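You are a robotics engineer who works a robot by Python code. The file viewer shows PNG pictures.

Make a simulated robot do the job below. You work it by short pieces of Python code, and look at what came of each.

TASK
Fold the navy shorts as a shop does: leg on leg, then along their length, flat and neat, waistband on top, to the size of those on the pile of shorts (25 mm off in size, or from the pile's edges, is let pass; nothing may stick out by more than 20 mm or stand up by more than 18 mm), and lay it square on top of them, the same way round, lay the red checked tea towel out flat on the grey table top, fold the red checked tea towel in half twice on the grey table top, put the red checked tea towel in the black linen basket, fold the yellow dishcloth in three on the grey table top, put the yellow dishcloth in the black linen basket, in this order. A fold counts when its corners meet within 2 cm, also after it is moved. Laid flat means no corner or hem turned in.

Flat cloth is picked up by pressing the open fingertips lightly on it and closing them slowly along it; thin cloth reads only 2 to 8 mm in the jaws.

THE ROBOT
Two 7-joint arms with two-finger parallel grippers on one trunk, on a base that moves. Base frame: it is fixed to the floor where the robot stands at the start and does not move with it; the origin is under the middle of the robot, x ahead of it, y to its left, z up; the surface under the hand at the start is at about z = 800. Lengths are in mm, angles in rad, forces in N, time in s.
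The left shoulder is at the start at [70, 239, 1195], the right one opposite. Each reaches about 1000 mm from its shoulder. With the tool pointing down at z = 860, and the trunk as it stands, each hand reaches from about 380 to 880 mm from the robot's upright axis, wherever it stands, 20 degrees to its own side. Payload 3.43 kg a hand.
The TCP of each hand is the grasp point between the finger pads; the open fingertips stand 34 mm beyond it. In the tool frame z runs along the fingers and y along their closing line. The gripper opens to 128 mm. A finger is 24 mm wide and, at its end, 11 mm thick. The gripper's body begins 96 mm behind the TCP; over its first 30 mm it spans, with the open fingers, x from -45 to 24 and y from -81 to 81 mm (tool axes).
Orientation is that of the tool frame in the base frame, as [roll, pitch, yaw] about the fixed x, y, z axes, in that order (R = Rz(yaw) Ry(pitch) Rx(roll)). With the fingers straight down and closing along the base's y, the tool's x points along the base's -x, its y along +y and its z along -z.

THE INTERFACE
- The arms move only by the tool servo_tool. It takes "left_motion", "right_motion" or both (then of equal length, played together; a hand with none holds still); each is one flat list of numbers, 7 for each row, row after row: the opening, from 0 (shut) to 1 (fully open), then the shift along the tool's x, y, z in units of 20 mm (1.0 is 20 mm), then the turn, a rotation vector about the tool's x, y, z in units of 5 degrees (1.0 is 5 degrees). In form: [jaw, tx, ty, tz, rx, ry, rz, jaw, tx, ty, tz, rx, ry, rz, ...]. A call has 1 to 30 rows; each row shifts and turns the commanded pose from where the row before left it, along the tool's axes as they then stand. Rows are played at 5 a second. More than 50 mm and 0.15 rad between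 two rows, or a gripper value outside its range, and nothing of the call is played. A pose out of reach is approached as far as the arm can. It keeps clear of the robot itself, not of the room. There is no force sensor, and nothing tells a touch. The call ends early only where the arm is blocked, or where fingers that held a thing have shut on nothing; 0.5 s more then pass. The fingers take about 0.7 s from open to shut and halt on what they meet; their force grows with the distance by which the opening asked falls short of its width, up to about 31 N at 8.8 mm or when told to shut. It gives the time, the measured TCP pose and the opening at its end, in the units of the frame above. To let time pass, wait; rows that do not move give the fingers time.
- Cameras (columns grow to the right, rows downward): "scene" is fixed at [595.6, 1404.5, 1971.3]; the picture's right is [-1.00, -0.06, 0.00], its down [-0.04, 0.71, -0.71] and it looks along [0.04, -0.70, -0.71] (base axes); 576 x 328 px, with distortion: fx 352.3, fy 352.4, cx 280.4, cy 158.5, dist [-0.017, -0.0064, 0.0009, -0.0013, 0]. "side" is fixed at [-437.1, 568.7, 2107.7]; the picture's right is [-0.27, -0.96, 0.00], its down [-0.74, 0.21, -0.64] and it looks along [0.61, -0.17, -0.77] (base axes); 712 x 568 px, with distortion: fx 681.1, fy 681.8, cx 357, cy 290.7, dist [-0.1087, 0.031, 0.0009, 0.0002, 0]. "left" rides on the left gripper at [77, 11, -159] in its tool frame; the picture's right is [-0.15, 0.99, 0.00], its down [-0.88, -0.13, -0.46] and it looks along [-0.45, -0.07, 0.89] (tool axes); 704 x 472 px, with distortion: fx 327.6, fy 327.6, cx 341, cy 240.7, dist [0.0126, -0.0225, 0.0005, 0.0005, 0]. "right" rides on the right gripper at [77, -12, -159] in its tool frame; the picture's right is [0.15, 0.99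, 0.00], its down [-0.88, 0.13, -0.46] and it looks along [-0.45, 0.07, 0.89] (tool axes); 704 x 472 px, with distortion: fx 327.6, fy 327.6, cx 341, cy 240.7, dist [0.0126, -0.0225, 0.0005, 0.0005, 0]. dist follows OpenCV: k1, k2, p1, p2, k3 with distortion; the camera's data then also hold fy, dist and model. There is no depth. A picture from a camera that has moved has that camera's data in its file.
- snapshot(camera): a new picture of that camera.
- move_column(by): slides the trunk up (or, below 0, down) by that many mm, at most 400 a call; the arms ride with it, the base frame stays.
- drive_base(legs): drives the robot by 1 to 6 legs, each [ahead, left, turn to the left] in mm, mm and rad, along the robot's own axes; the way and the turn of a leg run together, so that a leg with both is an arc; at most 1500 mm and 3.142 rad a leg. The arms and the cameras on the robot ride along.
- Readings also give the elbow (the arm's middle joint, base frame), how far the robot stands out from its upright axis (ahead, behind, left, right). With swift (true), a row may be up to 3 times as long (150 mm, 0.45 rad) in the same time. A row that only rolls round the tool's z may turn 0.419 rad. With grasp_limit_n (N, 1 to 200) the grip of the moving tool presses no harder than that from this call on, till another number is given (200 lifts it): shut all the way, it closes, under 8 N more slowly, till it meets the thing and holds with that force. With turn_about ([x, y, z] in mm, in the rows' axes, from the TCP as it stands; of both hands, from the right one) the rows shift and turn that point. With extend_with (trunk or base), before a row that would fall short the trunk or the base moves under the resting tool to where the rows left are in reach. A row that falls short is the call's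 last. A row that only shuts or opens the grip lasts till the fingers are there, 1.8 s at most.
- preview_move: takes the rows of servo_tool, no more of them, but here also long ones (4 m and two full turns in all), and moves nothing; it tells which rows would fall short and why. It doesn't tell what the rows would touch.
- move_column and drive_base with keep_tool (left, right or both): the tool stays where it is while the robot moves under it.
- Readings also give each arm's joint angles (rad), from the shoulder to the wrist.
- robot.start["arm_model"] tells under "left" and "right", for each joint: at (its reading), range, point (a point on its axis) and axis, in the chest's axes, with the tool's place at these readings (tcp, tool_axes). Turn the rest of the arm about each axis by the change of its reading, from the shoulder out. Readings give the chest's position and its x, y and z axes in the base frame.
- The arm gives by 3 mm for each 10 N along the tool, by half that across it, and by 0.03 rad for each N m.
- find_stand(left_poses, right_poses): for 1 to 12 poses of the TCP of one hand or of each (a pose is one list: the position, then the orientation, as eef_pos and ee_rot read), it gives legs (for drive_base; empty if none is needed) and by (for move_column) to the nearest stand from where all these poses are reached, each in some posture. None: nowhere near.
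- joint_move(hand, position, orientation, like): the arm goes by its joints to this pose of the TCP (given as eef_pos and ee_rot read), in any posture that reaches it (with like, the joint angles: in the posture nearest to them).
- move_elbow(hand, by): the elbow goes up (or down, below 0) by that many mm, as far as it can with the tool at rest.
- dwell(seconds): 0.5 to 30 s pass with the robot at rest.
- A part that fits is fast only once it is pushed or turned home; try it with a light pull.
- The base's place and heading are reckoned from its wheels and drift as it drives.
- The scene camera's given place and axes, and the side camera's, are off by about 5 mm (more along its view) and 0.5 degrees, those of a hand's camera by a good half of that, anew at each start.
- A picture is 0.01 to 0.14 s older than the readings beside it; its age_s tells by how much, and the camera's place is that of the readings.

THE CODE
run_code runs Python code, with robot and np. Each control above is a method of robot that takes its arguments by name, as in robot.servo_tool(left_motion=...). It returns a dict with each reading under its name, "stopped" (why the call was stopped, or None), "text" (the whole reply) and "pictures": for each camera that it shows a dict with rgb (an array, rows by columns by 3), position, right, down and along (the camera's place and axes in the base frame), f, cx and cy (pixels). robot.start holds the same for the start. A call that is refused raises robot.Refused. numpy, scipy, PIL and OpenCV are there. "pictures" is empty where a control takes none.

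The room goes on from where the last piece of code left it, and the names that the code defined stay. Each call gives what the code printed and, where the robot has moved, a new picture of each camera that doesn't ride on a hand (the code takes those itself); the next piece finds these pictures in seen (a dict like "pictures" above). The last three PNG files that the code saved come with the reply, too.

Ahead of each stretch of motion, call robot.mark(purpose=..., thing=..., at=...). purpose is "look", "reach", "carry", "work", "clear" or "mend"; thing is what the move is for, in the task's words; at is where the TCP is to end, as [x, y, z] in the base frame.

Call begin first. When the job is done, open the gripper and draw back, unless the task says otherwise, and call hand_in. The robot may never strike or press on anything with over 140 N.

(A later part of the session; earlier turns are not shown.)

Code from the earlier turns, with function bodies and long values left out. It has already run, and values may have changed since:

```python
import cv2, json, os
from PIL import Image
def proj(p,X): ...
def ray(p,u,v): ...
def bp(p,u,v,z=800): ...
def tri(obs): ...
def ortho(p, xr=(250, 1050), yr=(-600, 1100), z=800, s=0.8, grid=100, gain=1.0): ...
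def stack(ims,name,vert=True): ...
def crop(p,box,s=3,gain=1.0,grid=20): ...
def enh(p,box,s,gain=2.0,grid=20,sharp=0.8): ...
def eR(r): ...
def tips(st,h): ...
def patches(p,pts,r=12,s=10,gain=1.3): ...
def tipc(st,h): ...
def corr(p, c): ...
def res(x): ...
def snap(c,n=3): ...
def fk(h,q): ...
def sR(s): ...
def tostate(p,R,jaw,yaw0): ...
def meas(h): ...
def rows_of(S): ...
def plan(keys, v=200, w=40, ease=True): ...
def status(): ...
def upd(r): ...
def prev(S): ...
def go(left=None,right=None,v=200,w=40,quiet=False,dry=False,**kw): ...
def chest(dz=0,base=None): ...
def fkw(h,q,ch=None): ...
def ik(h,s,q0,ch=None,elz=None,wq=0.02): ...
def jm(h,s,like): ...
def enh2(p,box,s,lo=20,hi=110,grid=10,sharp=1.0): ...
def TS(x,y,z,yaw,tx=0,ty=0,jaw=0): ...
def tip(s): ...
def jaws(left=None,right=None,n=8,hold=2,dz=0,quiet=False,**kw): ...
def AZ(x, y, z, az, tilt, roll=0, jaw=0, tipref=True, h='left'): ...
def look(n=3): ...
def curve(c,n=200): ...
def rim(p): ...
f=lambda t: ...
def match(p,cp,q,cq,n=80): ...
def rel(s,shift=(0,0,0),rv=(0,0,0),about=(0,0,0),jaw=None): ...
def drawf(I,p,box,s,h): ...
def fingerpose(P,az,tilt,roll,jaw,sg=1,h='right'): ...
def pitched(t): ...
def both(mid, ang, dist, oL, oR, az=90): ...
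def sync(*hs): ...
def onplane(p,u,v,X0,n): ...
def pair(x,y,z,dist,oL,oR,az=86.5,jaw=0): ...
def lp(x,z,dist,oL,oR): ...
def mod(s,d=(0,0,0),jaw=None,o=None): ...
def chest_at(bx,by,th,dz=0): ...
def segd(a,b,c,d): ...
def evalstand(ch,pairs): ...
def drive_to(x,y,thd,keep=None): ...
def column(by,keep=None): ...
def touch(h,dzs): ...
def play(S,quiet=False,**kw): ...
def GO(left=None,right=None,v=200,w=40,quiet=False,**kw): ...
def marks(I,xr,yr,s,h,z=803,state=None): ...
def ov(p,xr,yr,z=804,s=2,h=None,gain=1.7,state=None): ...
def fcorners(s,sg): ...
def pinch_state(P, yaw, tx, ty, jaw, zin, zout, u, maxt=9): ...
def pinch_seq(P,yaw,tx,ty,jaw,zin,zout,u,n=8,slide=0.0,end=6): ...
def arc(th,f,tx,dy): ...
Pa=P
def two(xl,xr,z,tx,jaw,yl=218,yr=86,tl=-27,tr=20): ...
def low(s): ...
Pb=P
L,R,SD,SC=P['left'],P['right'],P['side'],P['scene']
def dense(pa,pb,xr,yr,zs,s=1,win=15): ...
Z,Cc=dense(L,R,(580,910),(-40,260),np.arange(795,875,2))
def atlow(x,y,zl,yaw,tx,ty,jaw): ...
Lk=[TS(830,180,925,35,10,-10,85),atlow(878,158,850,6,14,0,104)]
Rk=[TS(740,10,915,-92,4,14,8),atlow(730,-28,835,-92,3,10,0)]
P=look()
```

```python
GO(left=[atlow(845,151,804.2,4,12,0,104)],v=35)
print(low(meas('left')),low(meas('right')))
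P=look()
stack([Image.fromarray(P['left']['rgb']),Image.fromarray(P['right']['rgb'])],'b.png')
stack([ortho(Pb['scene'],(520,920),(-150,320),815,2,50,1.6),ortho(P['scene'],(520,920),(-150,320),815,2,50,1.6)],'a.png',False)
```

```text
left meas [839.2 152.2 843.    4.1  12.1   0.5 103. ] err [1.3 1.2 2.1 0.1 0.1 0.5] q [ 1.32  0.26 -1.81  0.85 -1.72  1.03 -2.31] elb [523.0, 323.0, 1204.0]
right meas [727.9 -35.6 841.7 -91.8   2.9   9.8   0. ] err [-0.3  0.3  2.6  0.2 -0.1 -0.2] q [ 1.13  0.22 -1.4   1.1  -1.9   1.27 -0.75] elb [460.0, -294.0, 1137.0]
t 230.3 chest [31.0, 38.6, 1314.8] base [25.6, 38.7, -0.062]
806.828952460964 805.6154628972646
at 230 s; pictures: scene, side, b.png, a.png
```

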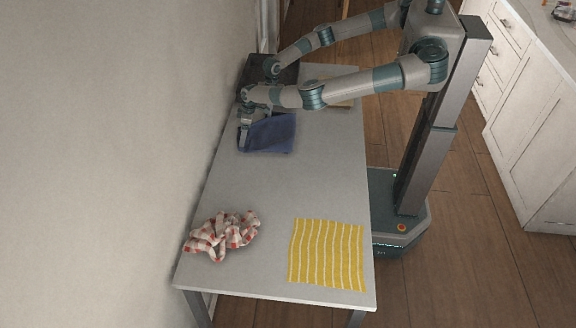

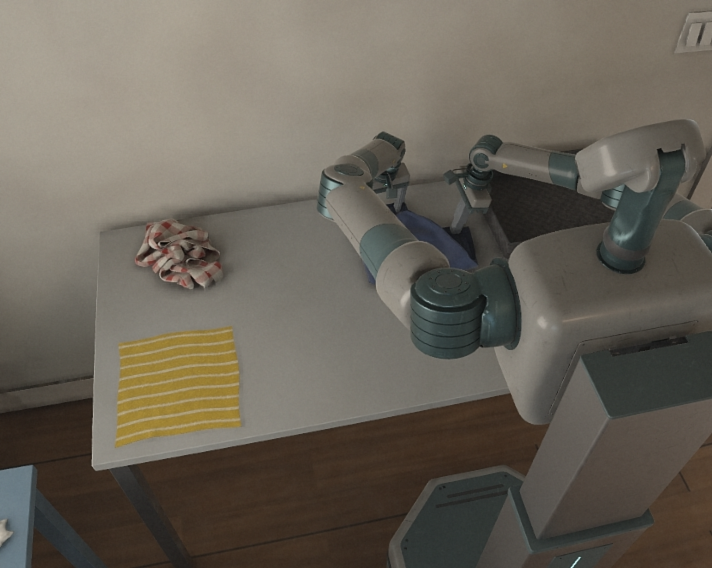

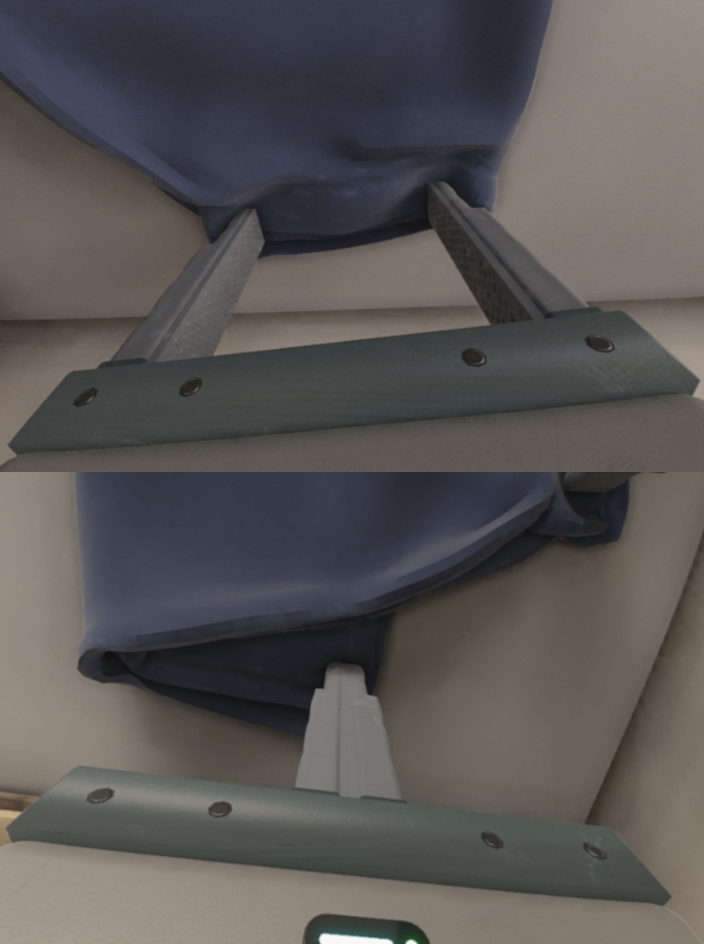

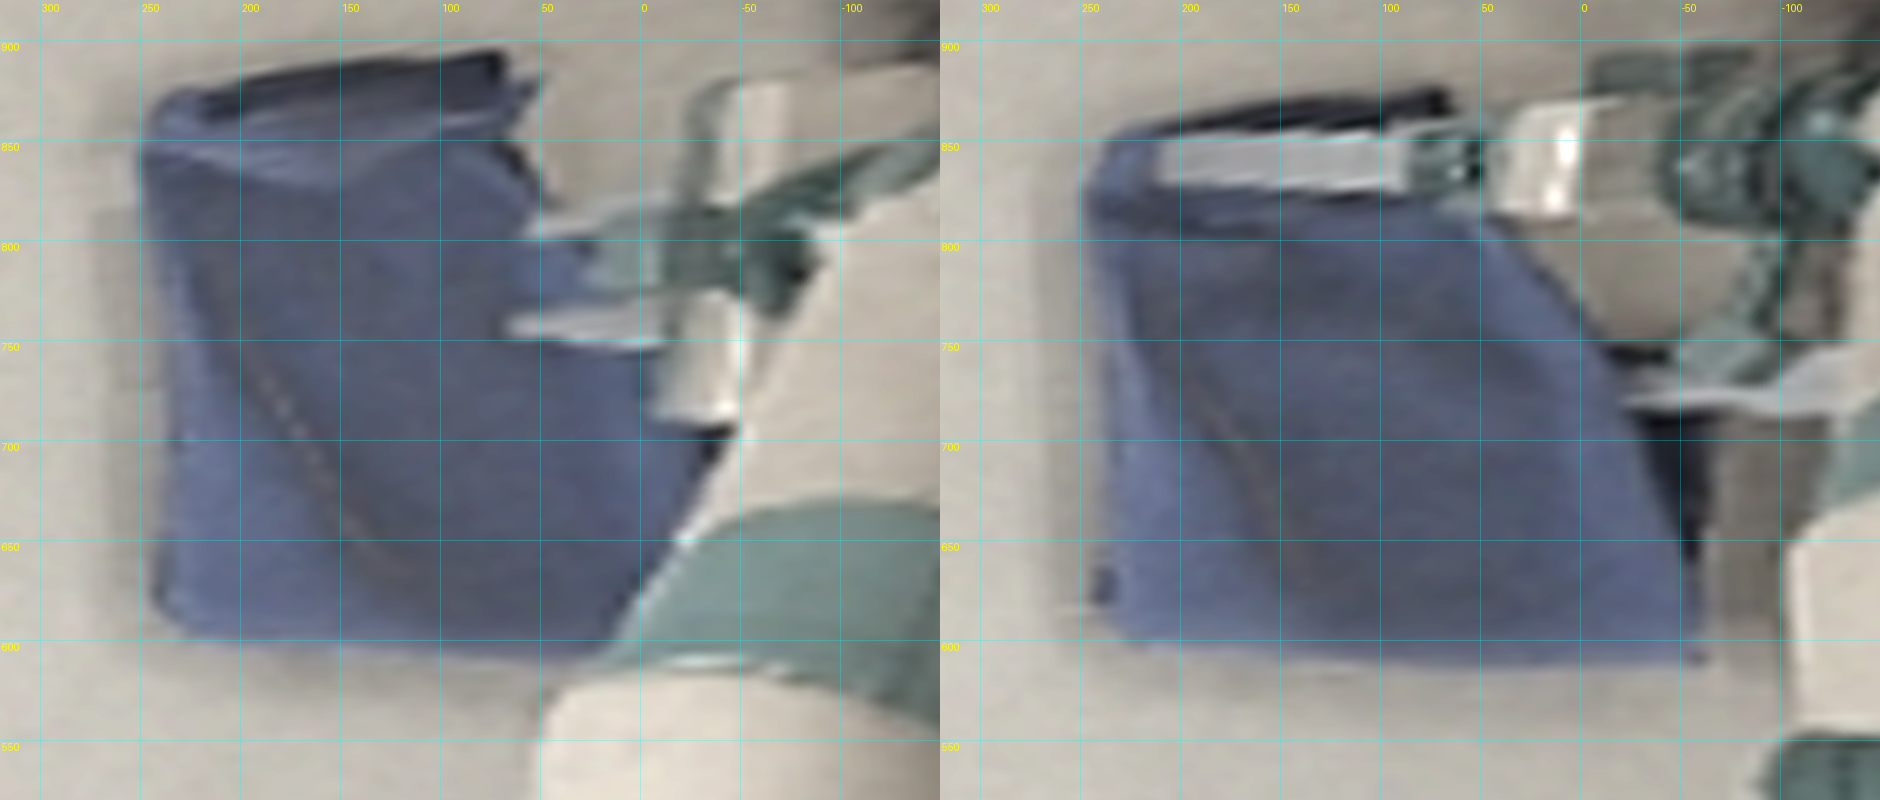

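```python
GO(left=[atlow(800,151,804.5,3,9,0,104)],v=50)
print(low(meas('left')),low(meas('right')))
P=look()
stack([Image.fromarray(P['left']['rgb']),Image.fromarray(P['right']['rgb'])],'b.png')
stack([ortho(Pb['scene'],(520,920),(-150,320),815,2,50,1.6),ortho(P['scene'],(520,920),(-150,320),815,2,50,1.6)],'a.png',False)
```

```text
left meas [795.8 151.1 842.6   3.2   9.2   0.2 103. ] err [1.1 0.1 2.1 0.2 0.2 0.2] q [ 1.35  0.33 -1.86  1.05 -1.72  1.05 -2.2 ] elb [521.0, 354.0, 1216.0]
right meas [727.7 -35.9 840.9 -91.8   2.9   9.8   0. ] err [-0.5  0.   1.8  0.2 -0.1 -0.2] q [ 1.12  0.22 -1.4   1.1  -1.9   1.27 -0.75] elb [459.0, -294.0, 1138.0]
t 231.9 chest [31.2, 38.5, 1315.9] base [25.6, 38.7, -0.063]
806.7632675112959 804.8154628972645
at 232 s; pictures: scene, side, b.png, a.png
```

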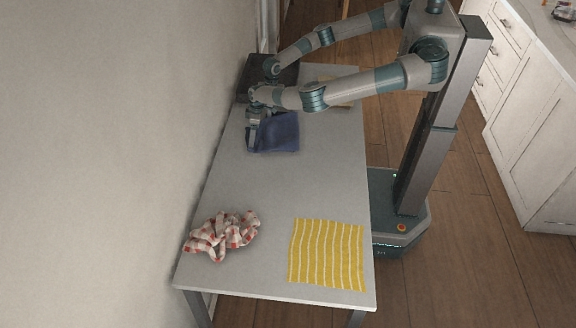

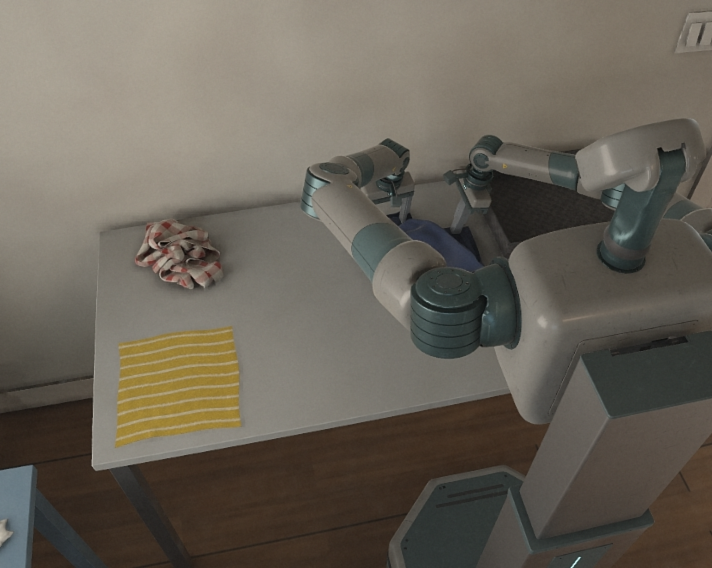

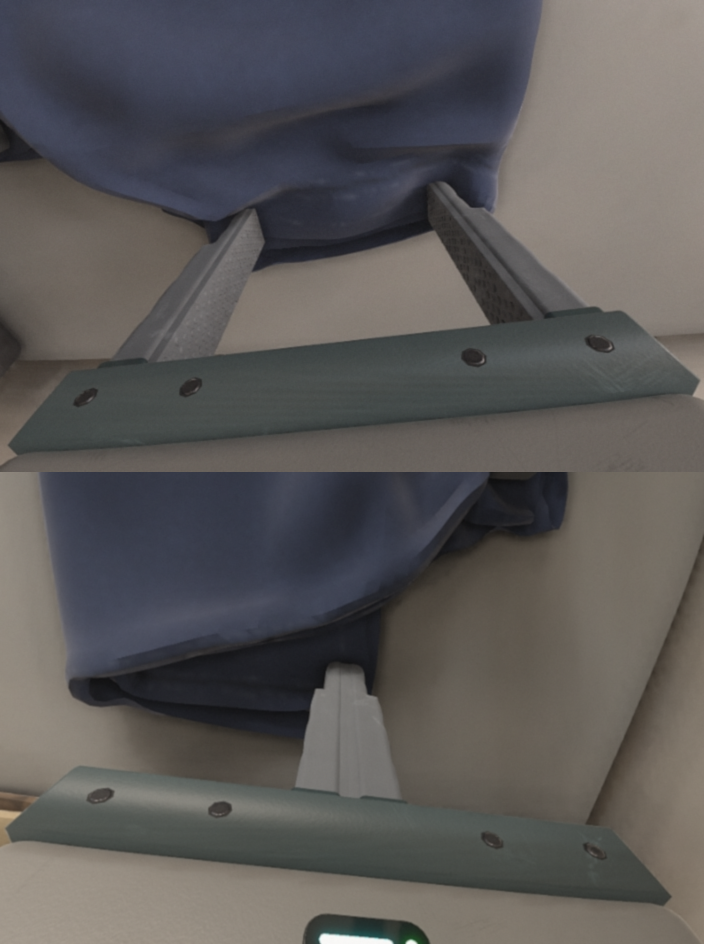

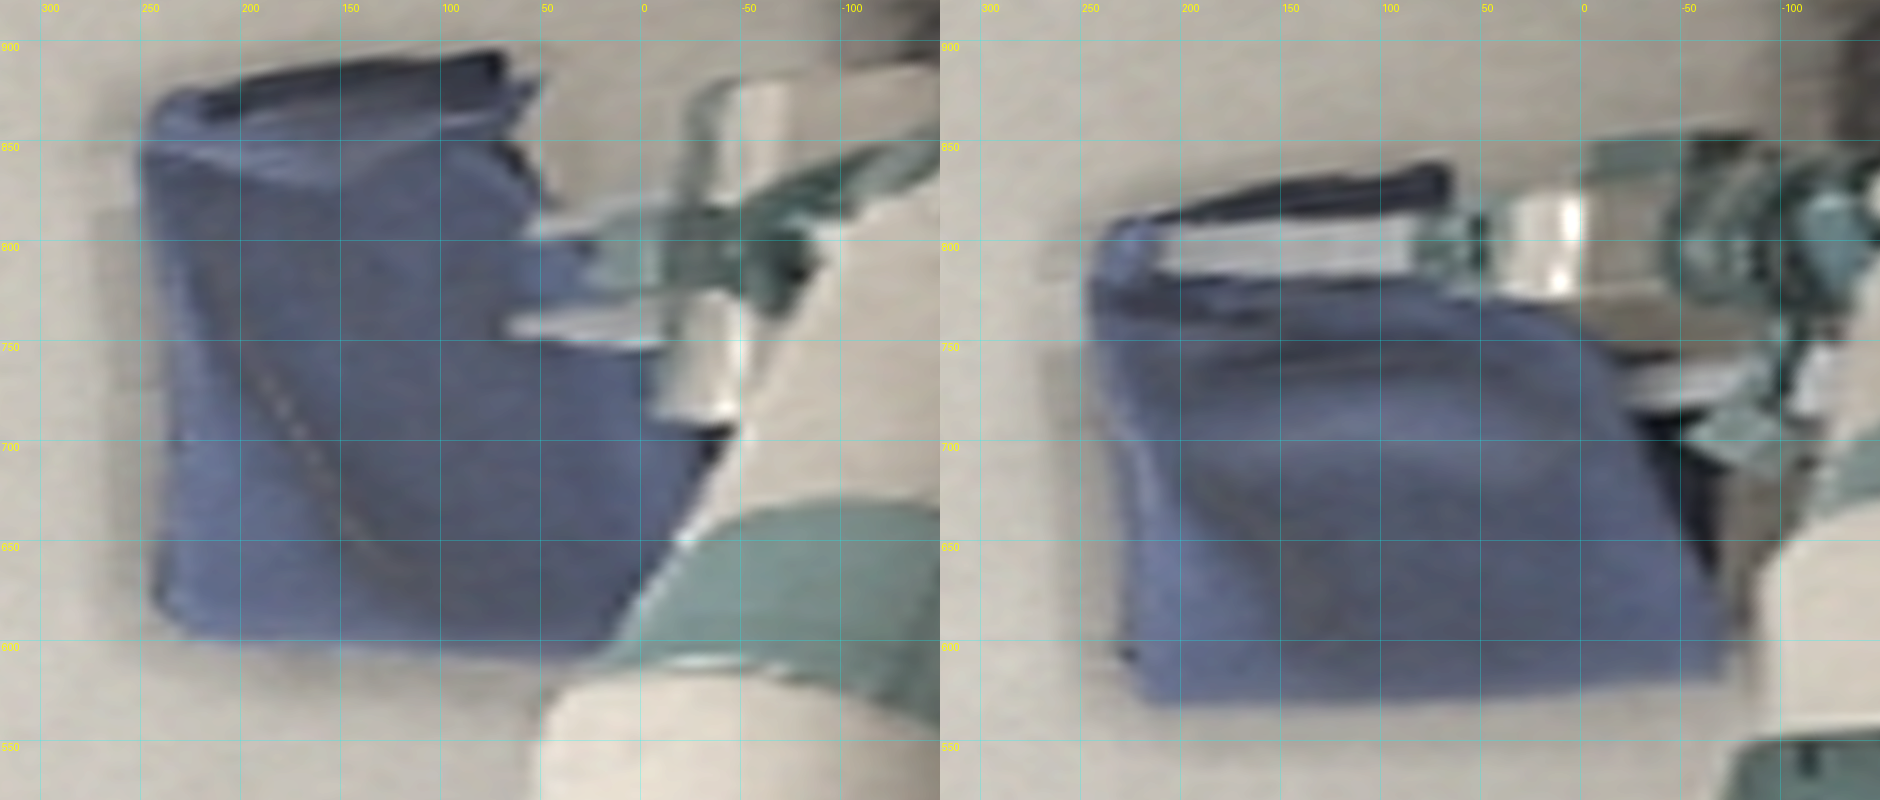

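```python
Pc=P
stack([ortho(P['right'],(540,860),(-130,170),806,3,50,2.6),ortho(Pa['right'],(540,860),(-130,170),806,3,50,1.8)],'a.png',False)
stack([enh2(P['right'],(40,80,420,300),4,10,100,20,0.6)],'b.png')
stack([enh2(P['scene'],(235,100,315,165),12,20,150,10,0.6)],'c.png')
```

```text
at 232 s; pictures: a.png, b.png, c.png
```

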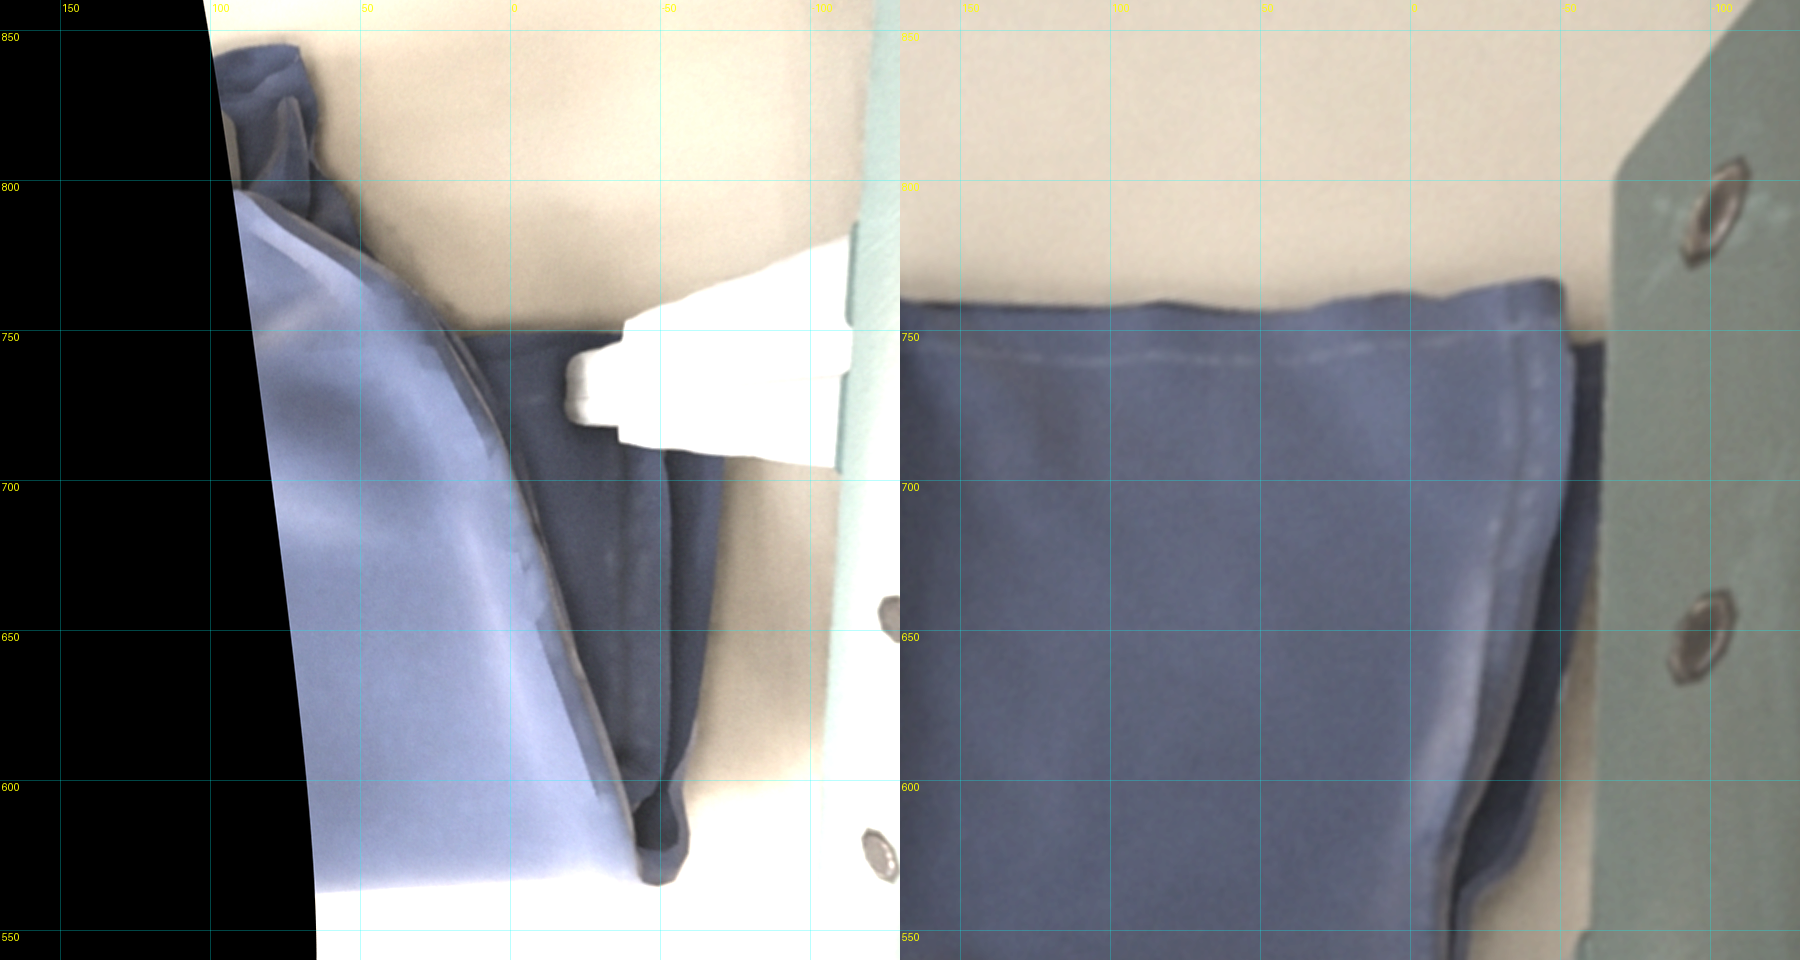

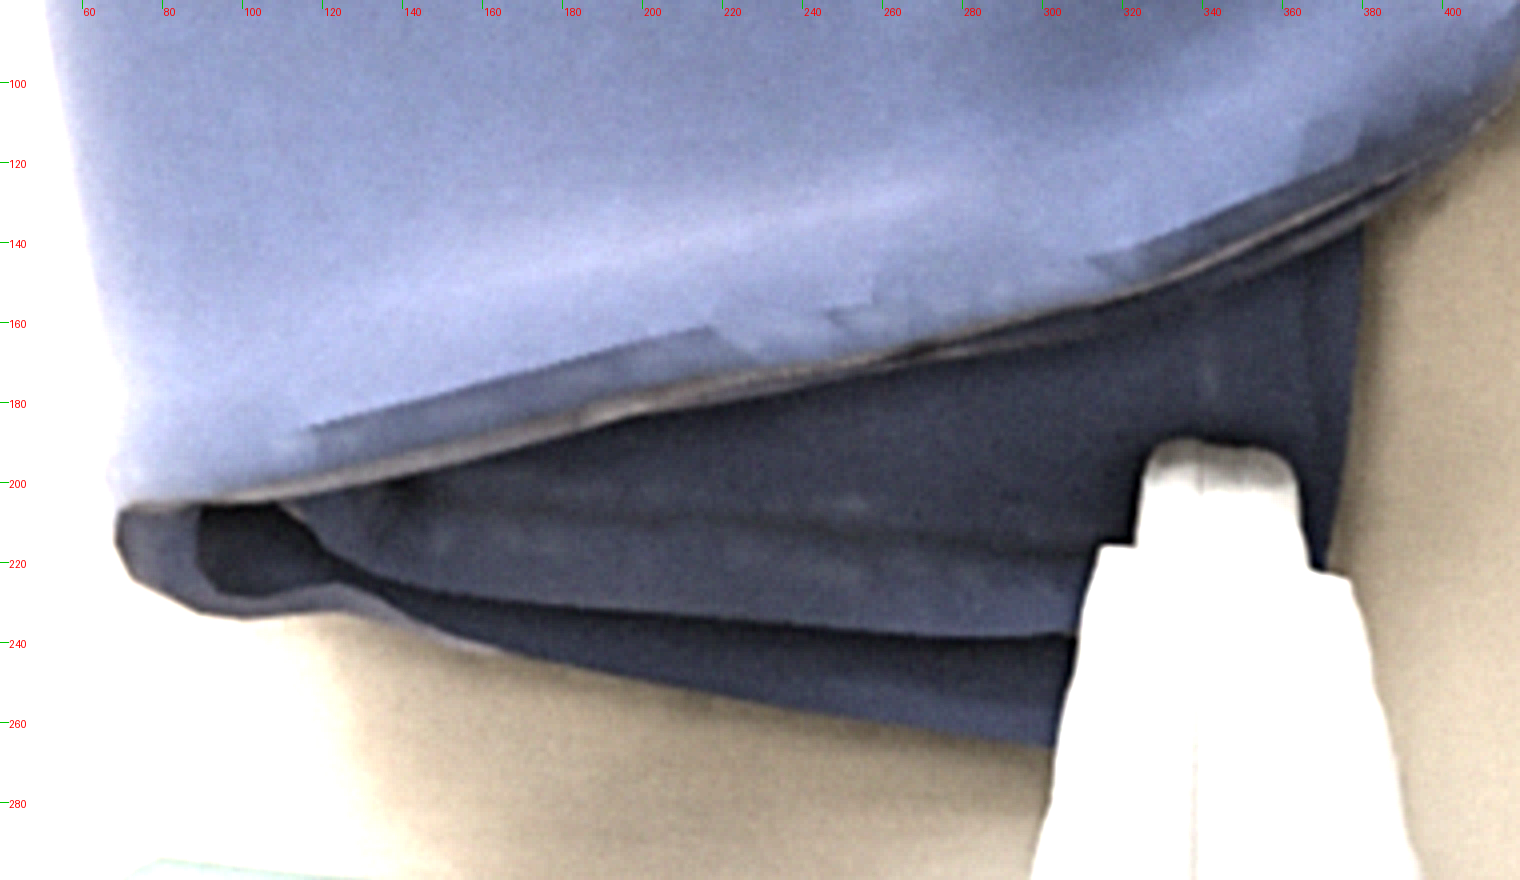

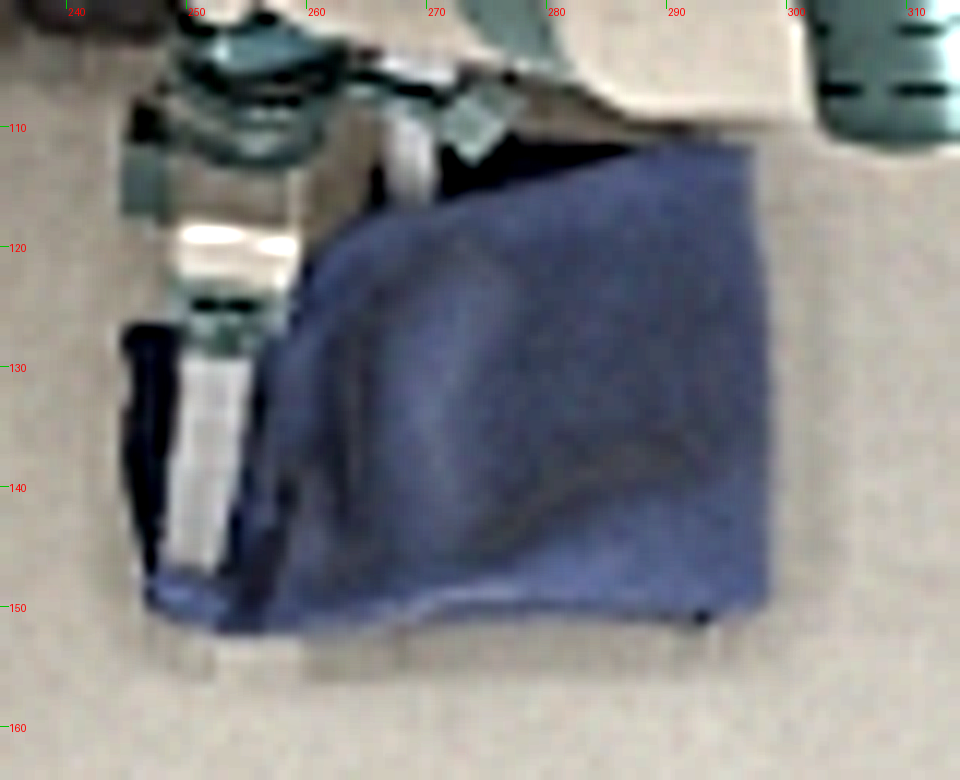

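```python
Lp=atlow(800,151,803.3,3,-2,0,104)
Rk=[TS(715,-35,880,-85,8,10,20),TS(690,20,915,-45,22,8,70),TS(715,95,910,-5,36,0,112),atlow(752,118,880,4,38,0,112)]
go(left=[Lp]*4,right=Rk,v=160,w=60,dry=True)
St=[atlow(750,118,830,4,38,0,112),atlow(735,117,810,4,37,0,112),atlow(640,110,808,4,28,0,112),atlow(560,104,808,4,20,0,112)]
go(left=[Lp]*8,right=Rk+St,v=160,w=60,dry=True)
for s in [Rk[-1]]+St:
    print(ik('right',s))
```

```text
preview 21 rows: every row is in reach
preview 34 rows: every row is in reach
Traceback (most recent call last):
  File "code100", line 7, in <module>
    print(ik('right',s))
          ~~^^^^^^^^^^^
TypeError: ik() missing 1 required positional argument: 'q0'
at 232 s; pictures: scene, side
```

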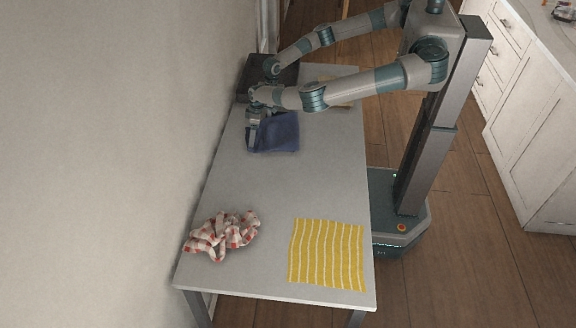

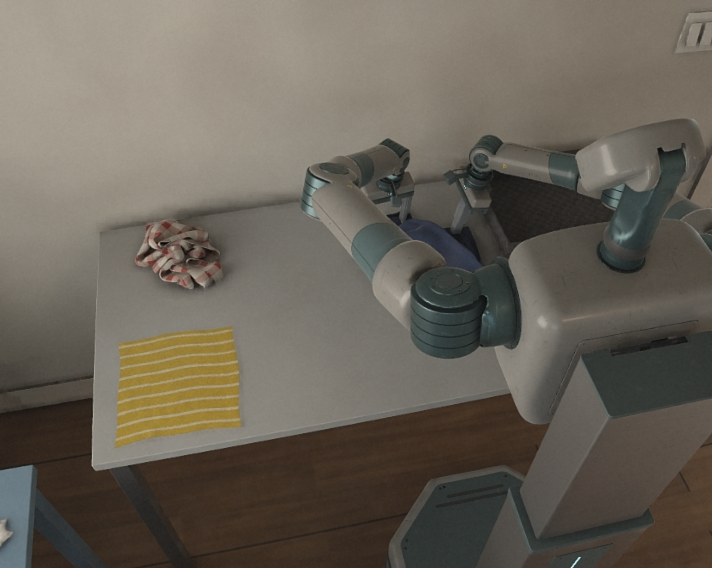

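```python
Lp=atlow(800,151,803.5,3,5,0,104)
Rk=[TS(728,-36,870,-91,4,18,0),TS(755,25,890,-88,5,34,0),atlow(768,82,858,-87,5,40,0)]
GO(left=[Lp]*3,right=Rk,v=150,w=50)
P=look()
stack([Image.fromarray(P['left']['rgb']),Image.fromarray(P['right']['rgb'])],'b.png')
stack([ortho(Pc['scene'],(520,920),(-150,320),815,2,50,1.6),ortho(P['scene'],(520,920),(-150,320),815,2,50,1.6)],'a.png',False)
stack([ov(P['right'],(640,880),(-60,240),815,3,'right',2.2),ov(P['left'],(640,880),(-60,240),815,3,'right',2.2)],'c.png',False)
```

```text
left meas [797.7 151.2 841.8   3.    5.2   0.1 103. ] err [0.7 0.2 3.1 0.  0.2 0.1] q [ 1.34  0.3  -1.83  0.95 -1.64  1.1  -2.31] elb [522.0, 339.0, 1211.0]
right meas [764.8  60.1 893.5 -87.    4.9  40.1   0. ] err [-0.5 -0.1  0.5 -0.  -0.1  0.1] q [ 1.05  0.15 -1.16  0.94 -1.59  1.06 -1.17] elb [454.0, -266.0, 1116.0]
t 234.1 chest [31.2, 38.4, 1316.0] base [25.6, 38.7, -0.063]
at 234 s; pictures: scene, side, b.png, a.png, c.png
```

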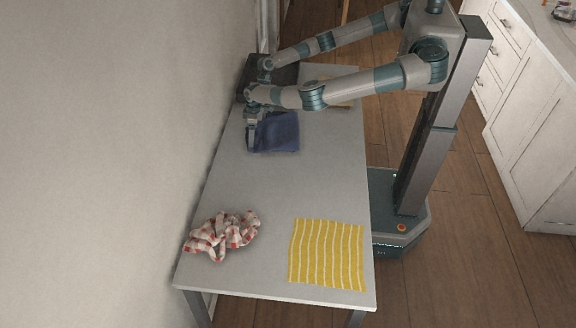

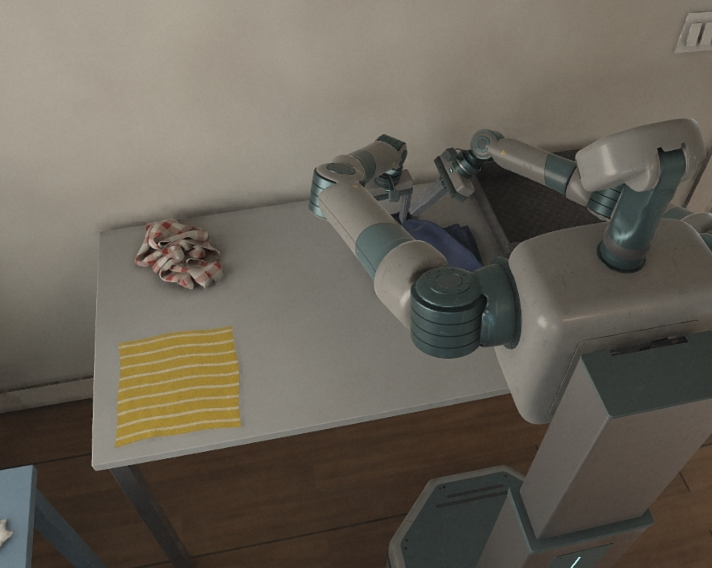

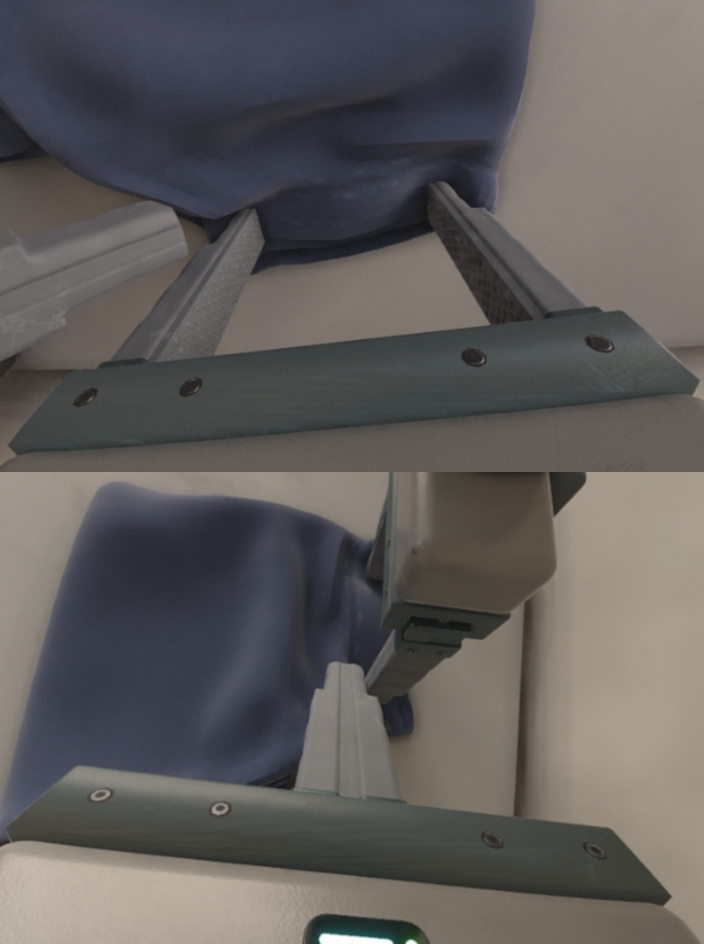

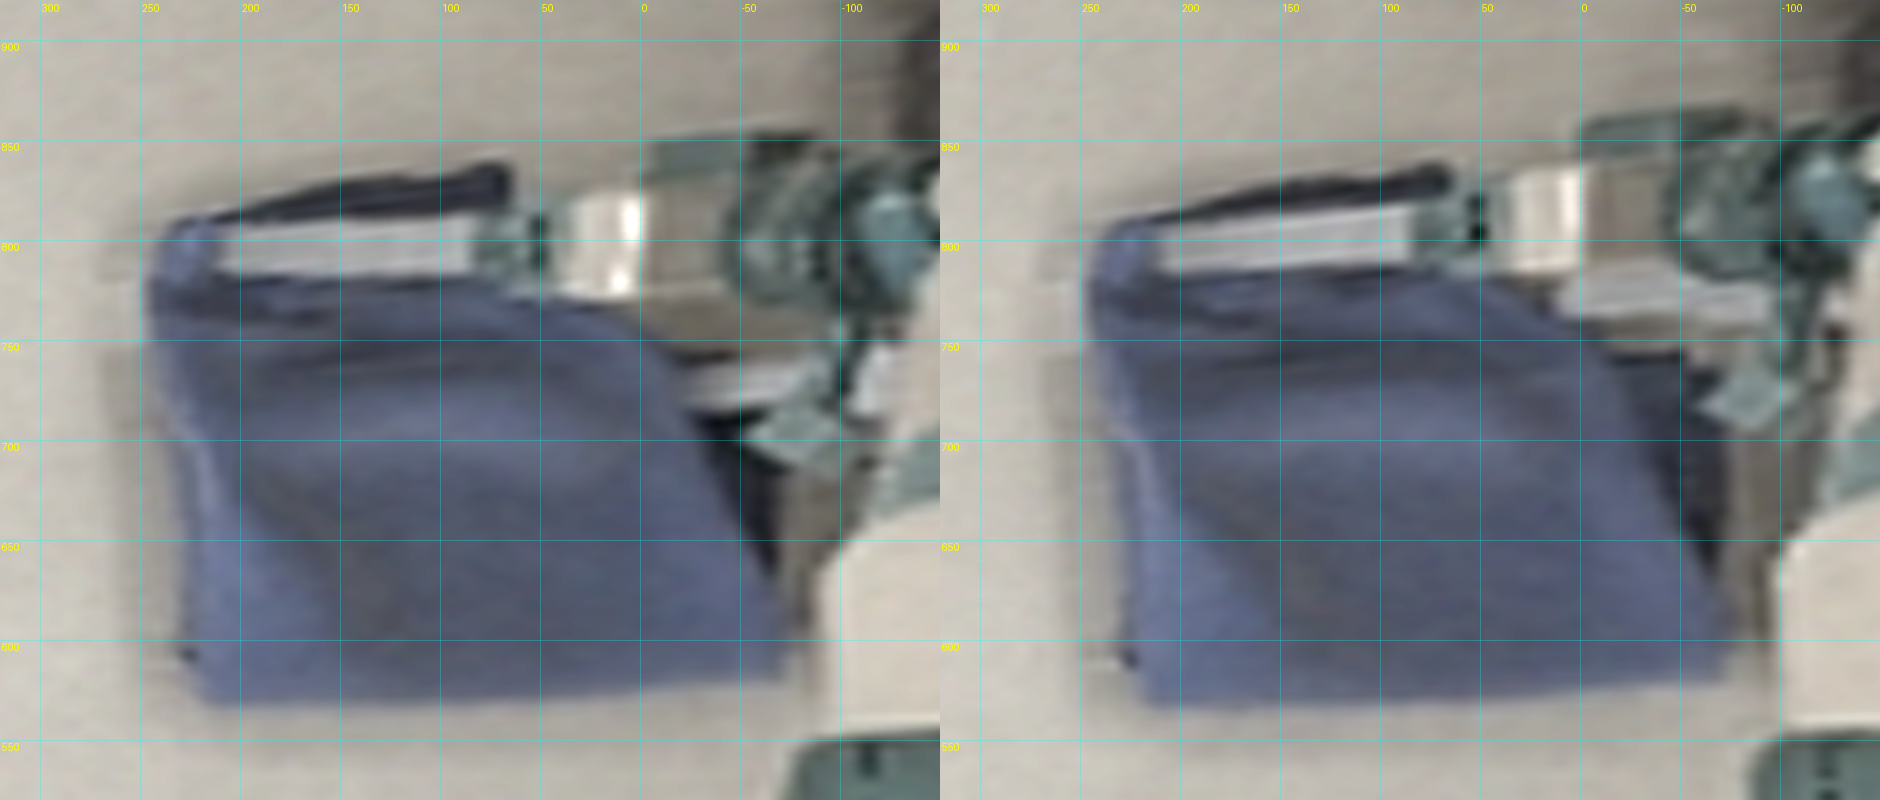

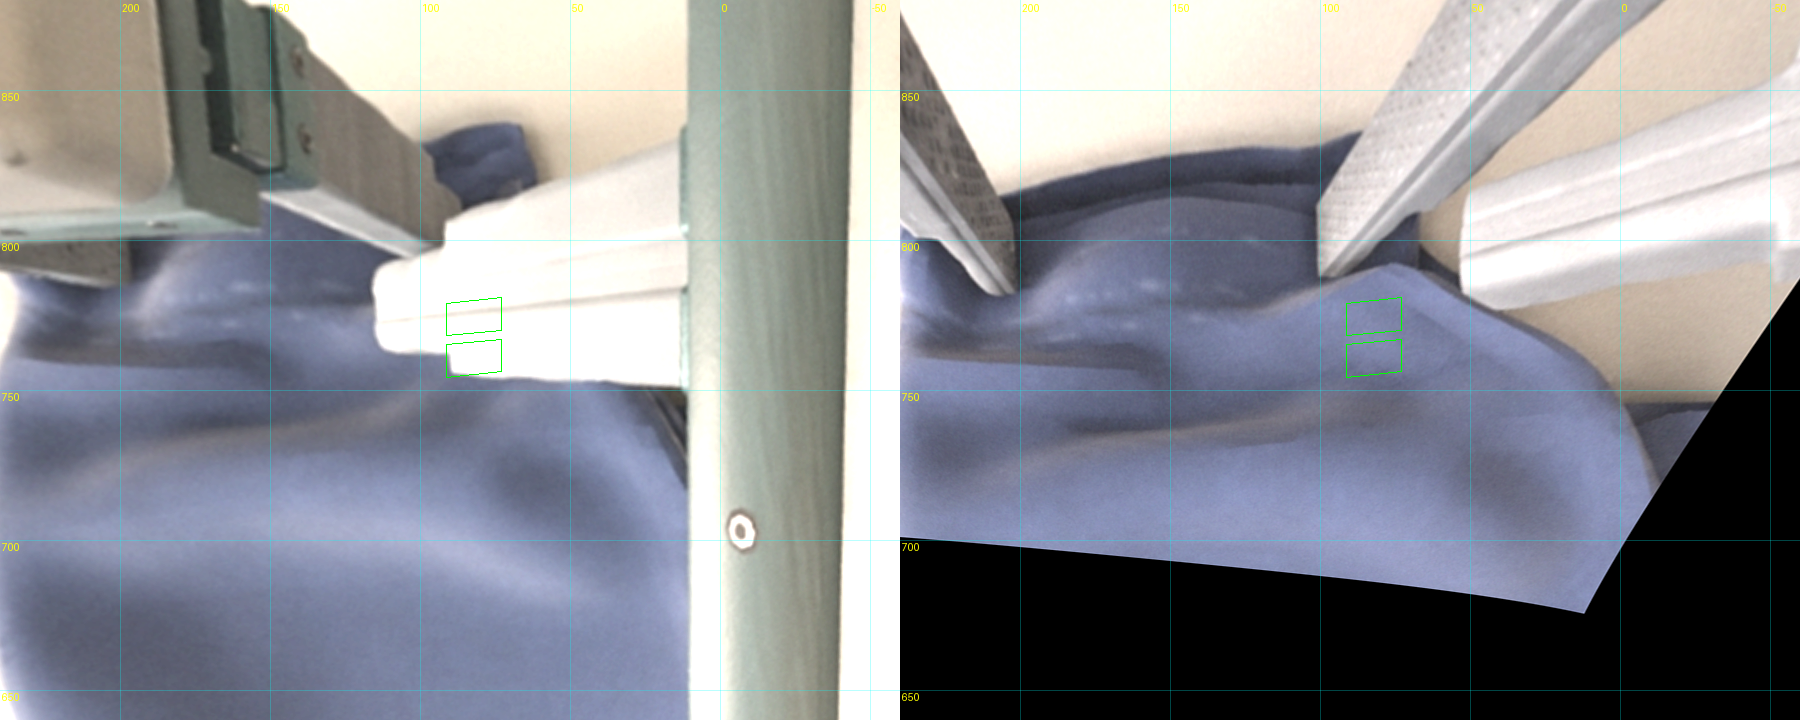

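```python
St=[atlow(762,90,828,-87,5,39,0),atlow(750,92,813,-87,5,38,0),atlow(728,91,810,-87,4,36,0),atlow(690,88,809,-87,3,33,0),atlow(655,86,808.5,-87,2,30,0)]
GO(right=St,v=55)
print(low(meas('left')),low(meas('right')))
P=look()
stack([Image.fromarray(P['left']['rgb']),Image.fromarray(P['right']['rgb'])],'b.png')
stack([ortho(Pc['scene'],(520,920),(-150,320),815,2,50,1.6),ortho(P['scene'],(520,920),(-150,320),815,2,50,1.6)],'a.png',False)
```

```text
left meas [796.6 150.6 841.8   2.9   5.   -0.1 102.6] err [-0.4 -0.4  3.1 -0.1 -0.  -0.1] q [ 1.34  0.29 -1.83  0.95 -1.63  1.11 -2.31] elb [522.0, 339.0, 1210.0]
right meas [654.8  68.7 845.9 -87.1   2.5  30.1   0. ] err [ 0.9 -0.3  1.3 -0.1  0.5  0.1] q [ 0.97  0.26 -1.31  1.35 -1.86  1.08 -0.74] elb [426.0, -309.0, 1085.0]
t 237.4 chest [30.3, 38.3, 1315.5] base [25.6, 38.7, -0.063]
806.5309781322134 809.7019300104944
at 238 s; pictures: scene, side, b.png, a.png
```

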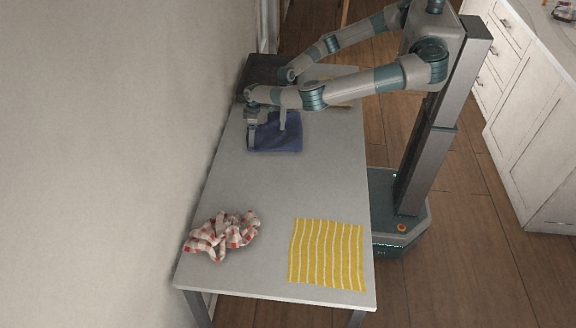

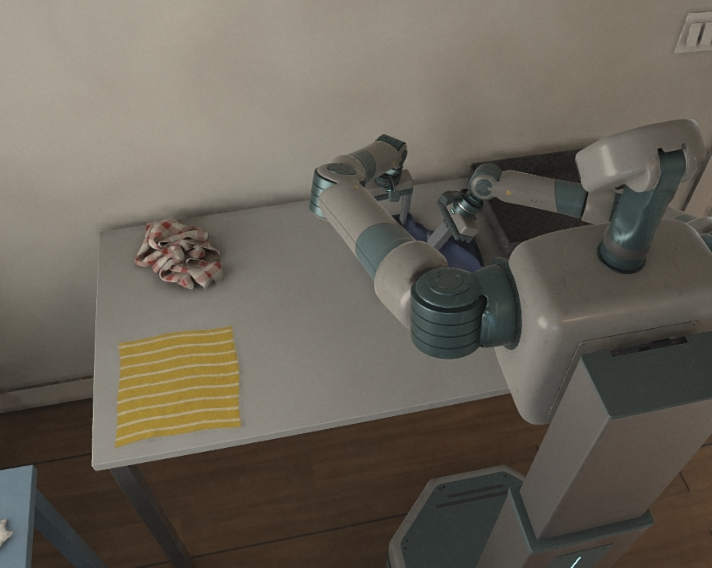

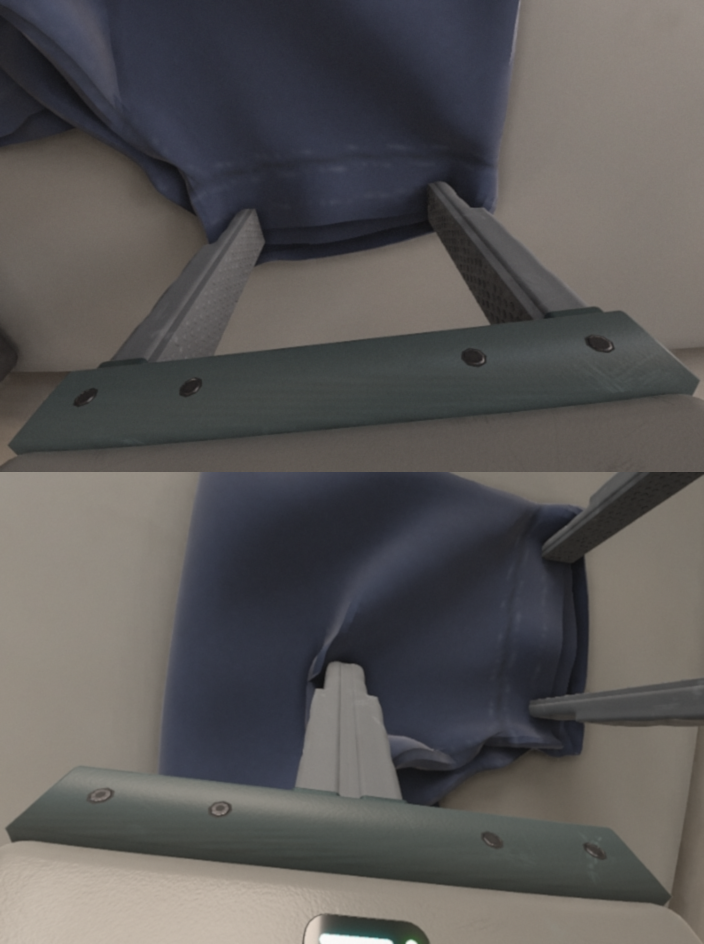

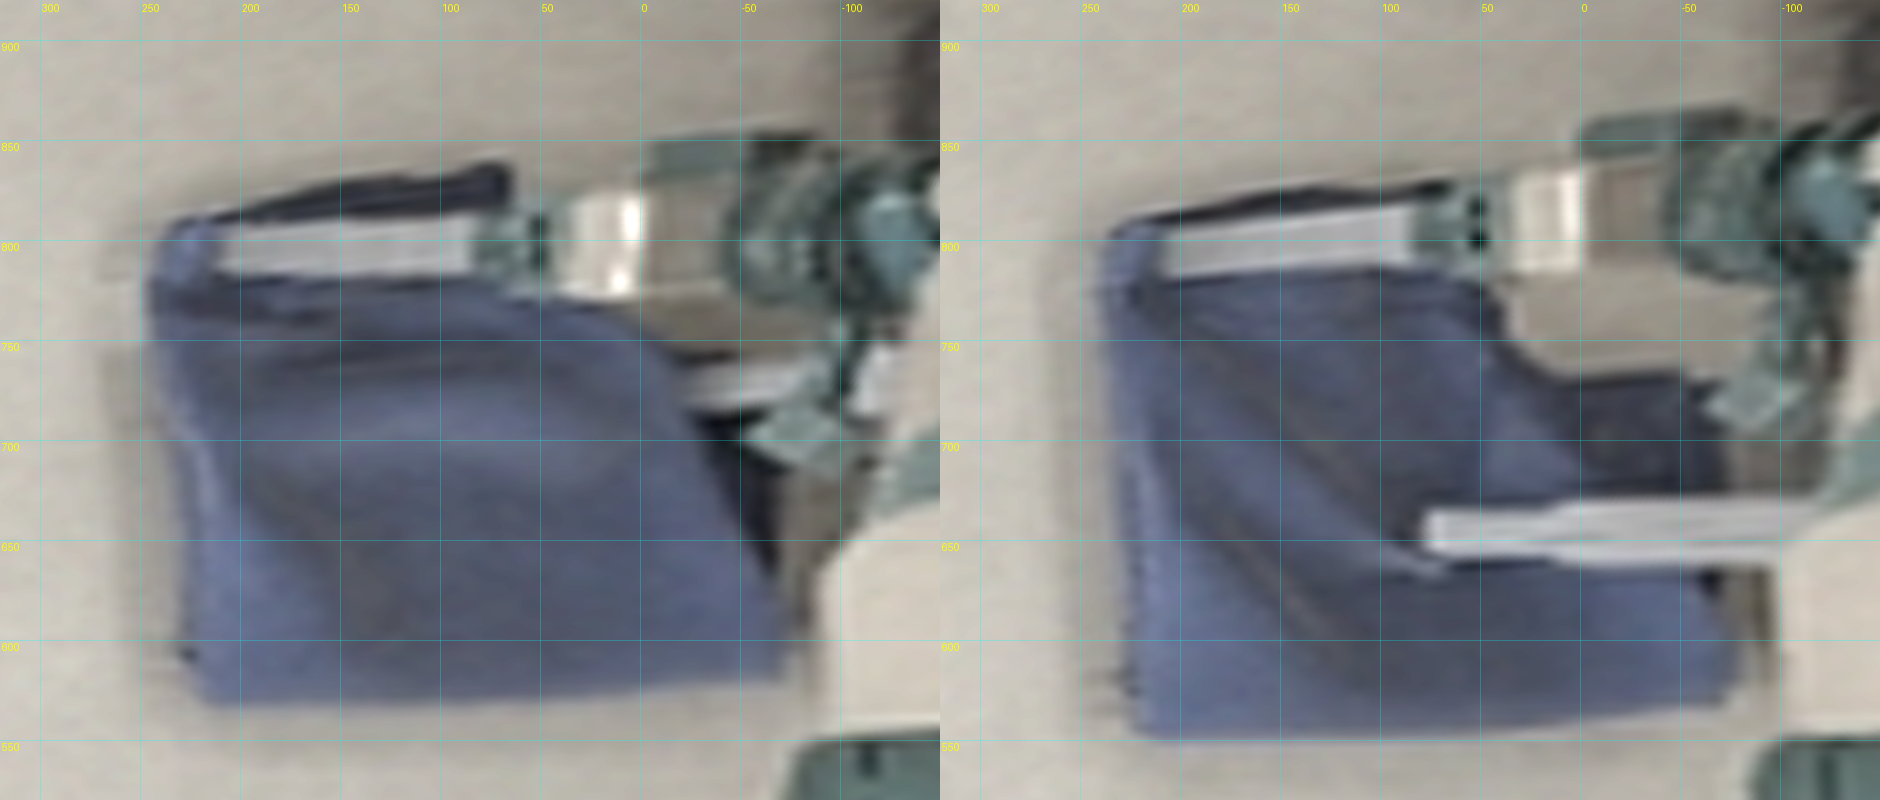

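```python
Pd=P
stack([enh2(P['right'],(140,60,600,350),3,15,110,20,0.6)],'a.png')
stack([enh2(P['scene'],(235,100,315,165),12,20,150,10,0.6),enh2(P['left'],(0,0,280,260),3,15,110,20,0.6)],'c.png',False)
```

```text
at 238 s; pictures: a.png, c.png
```

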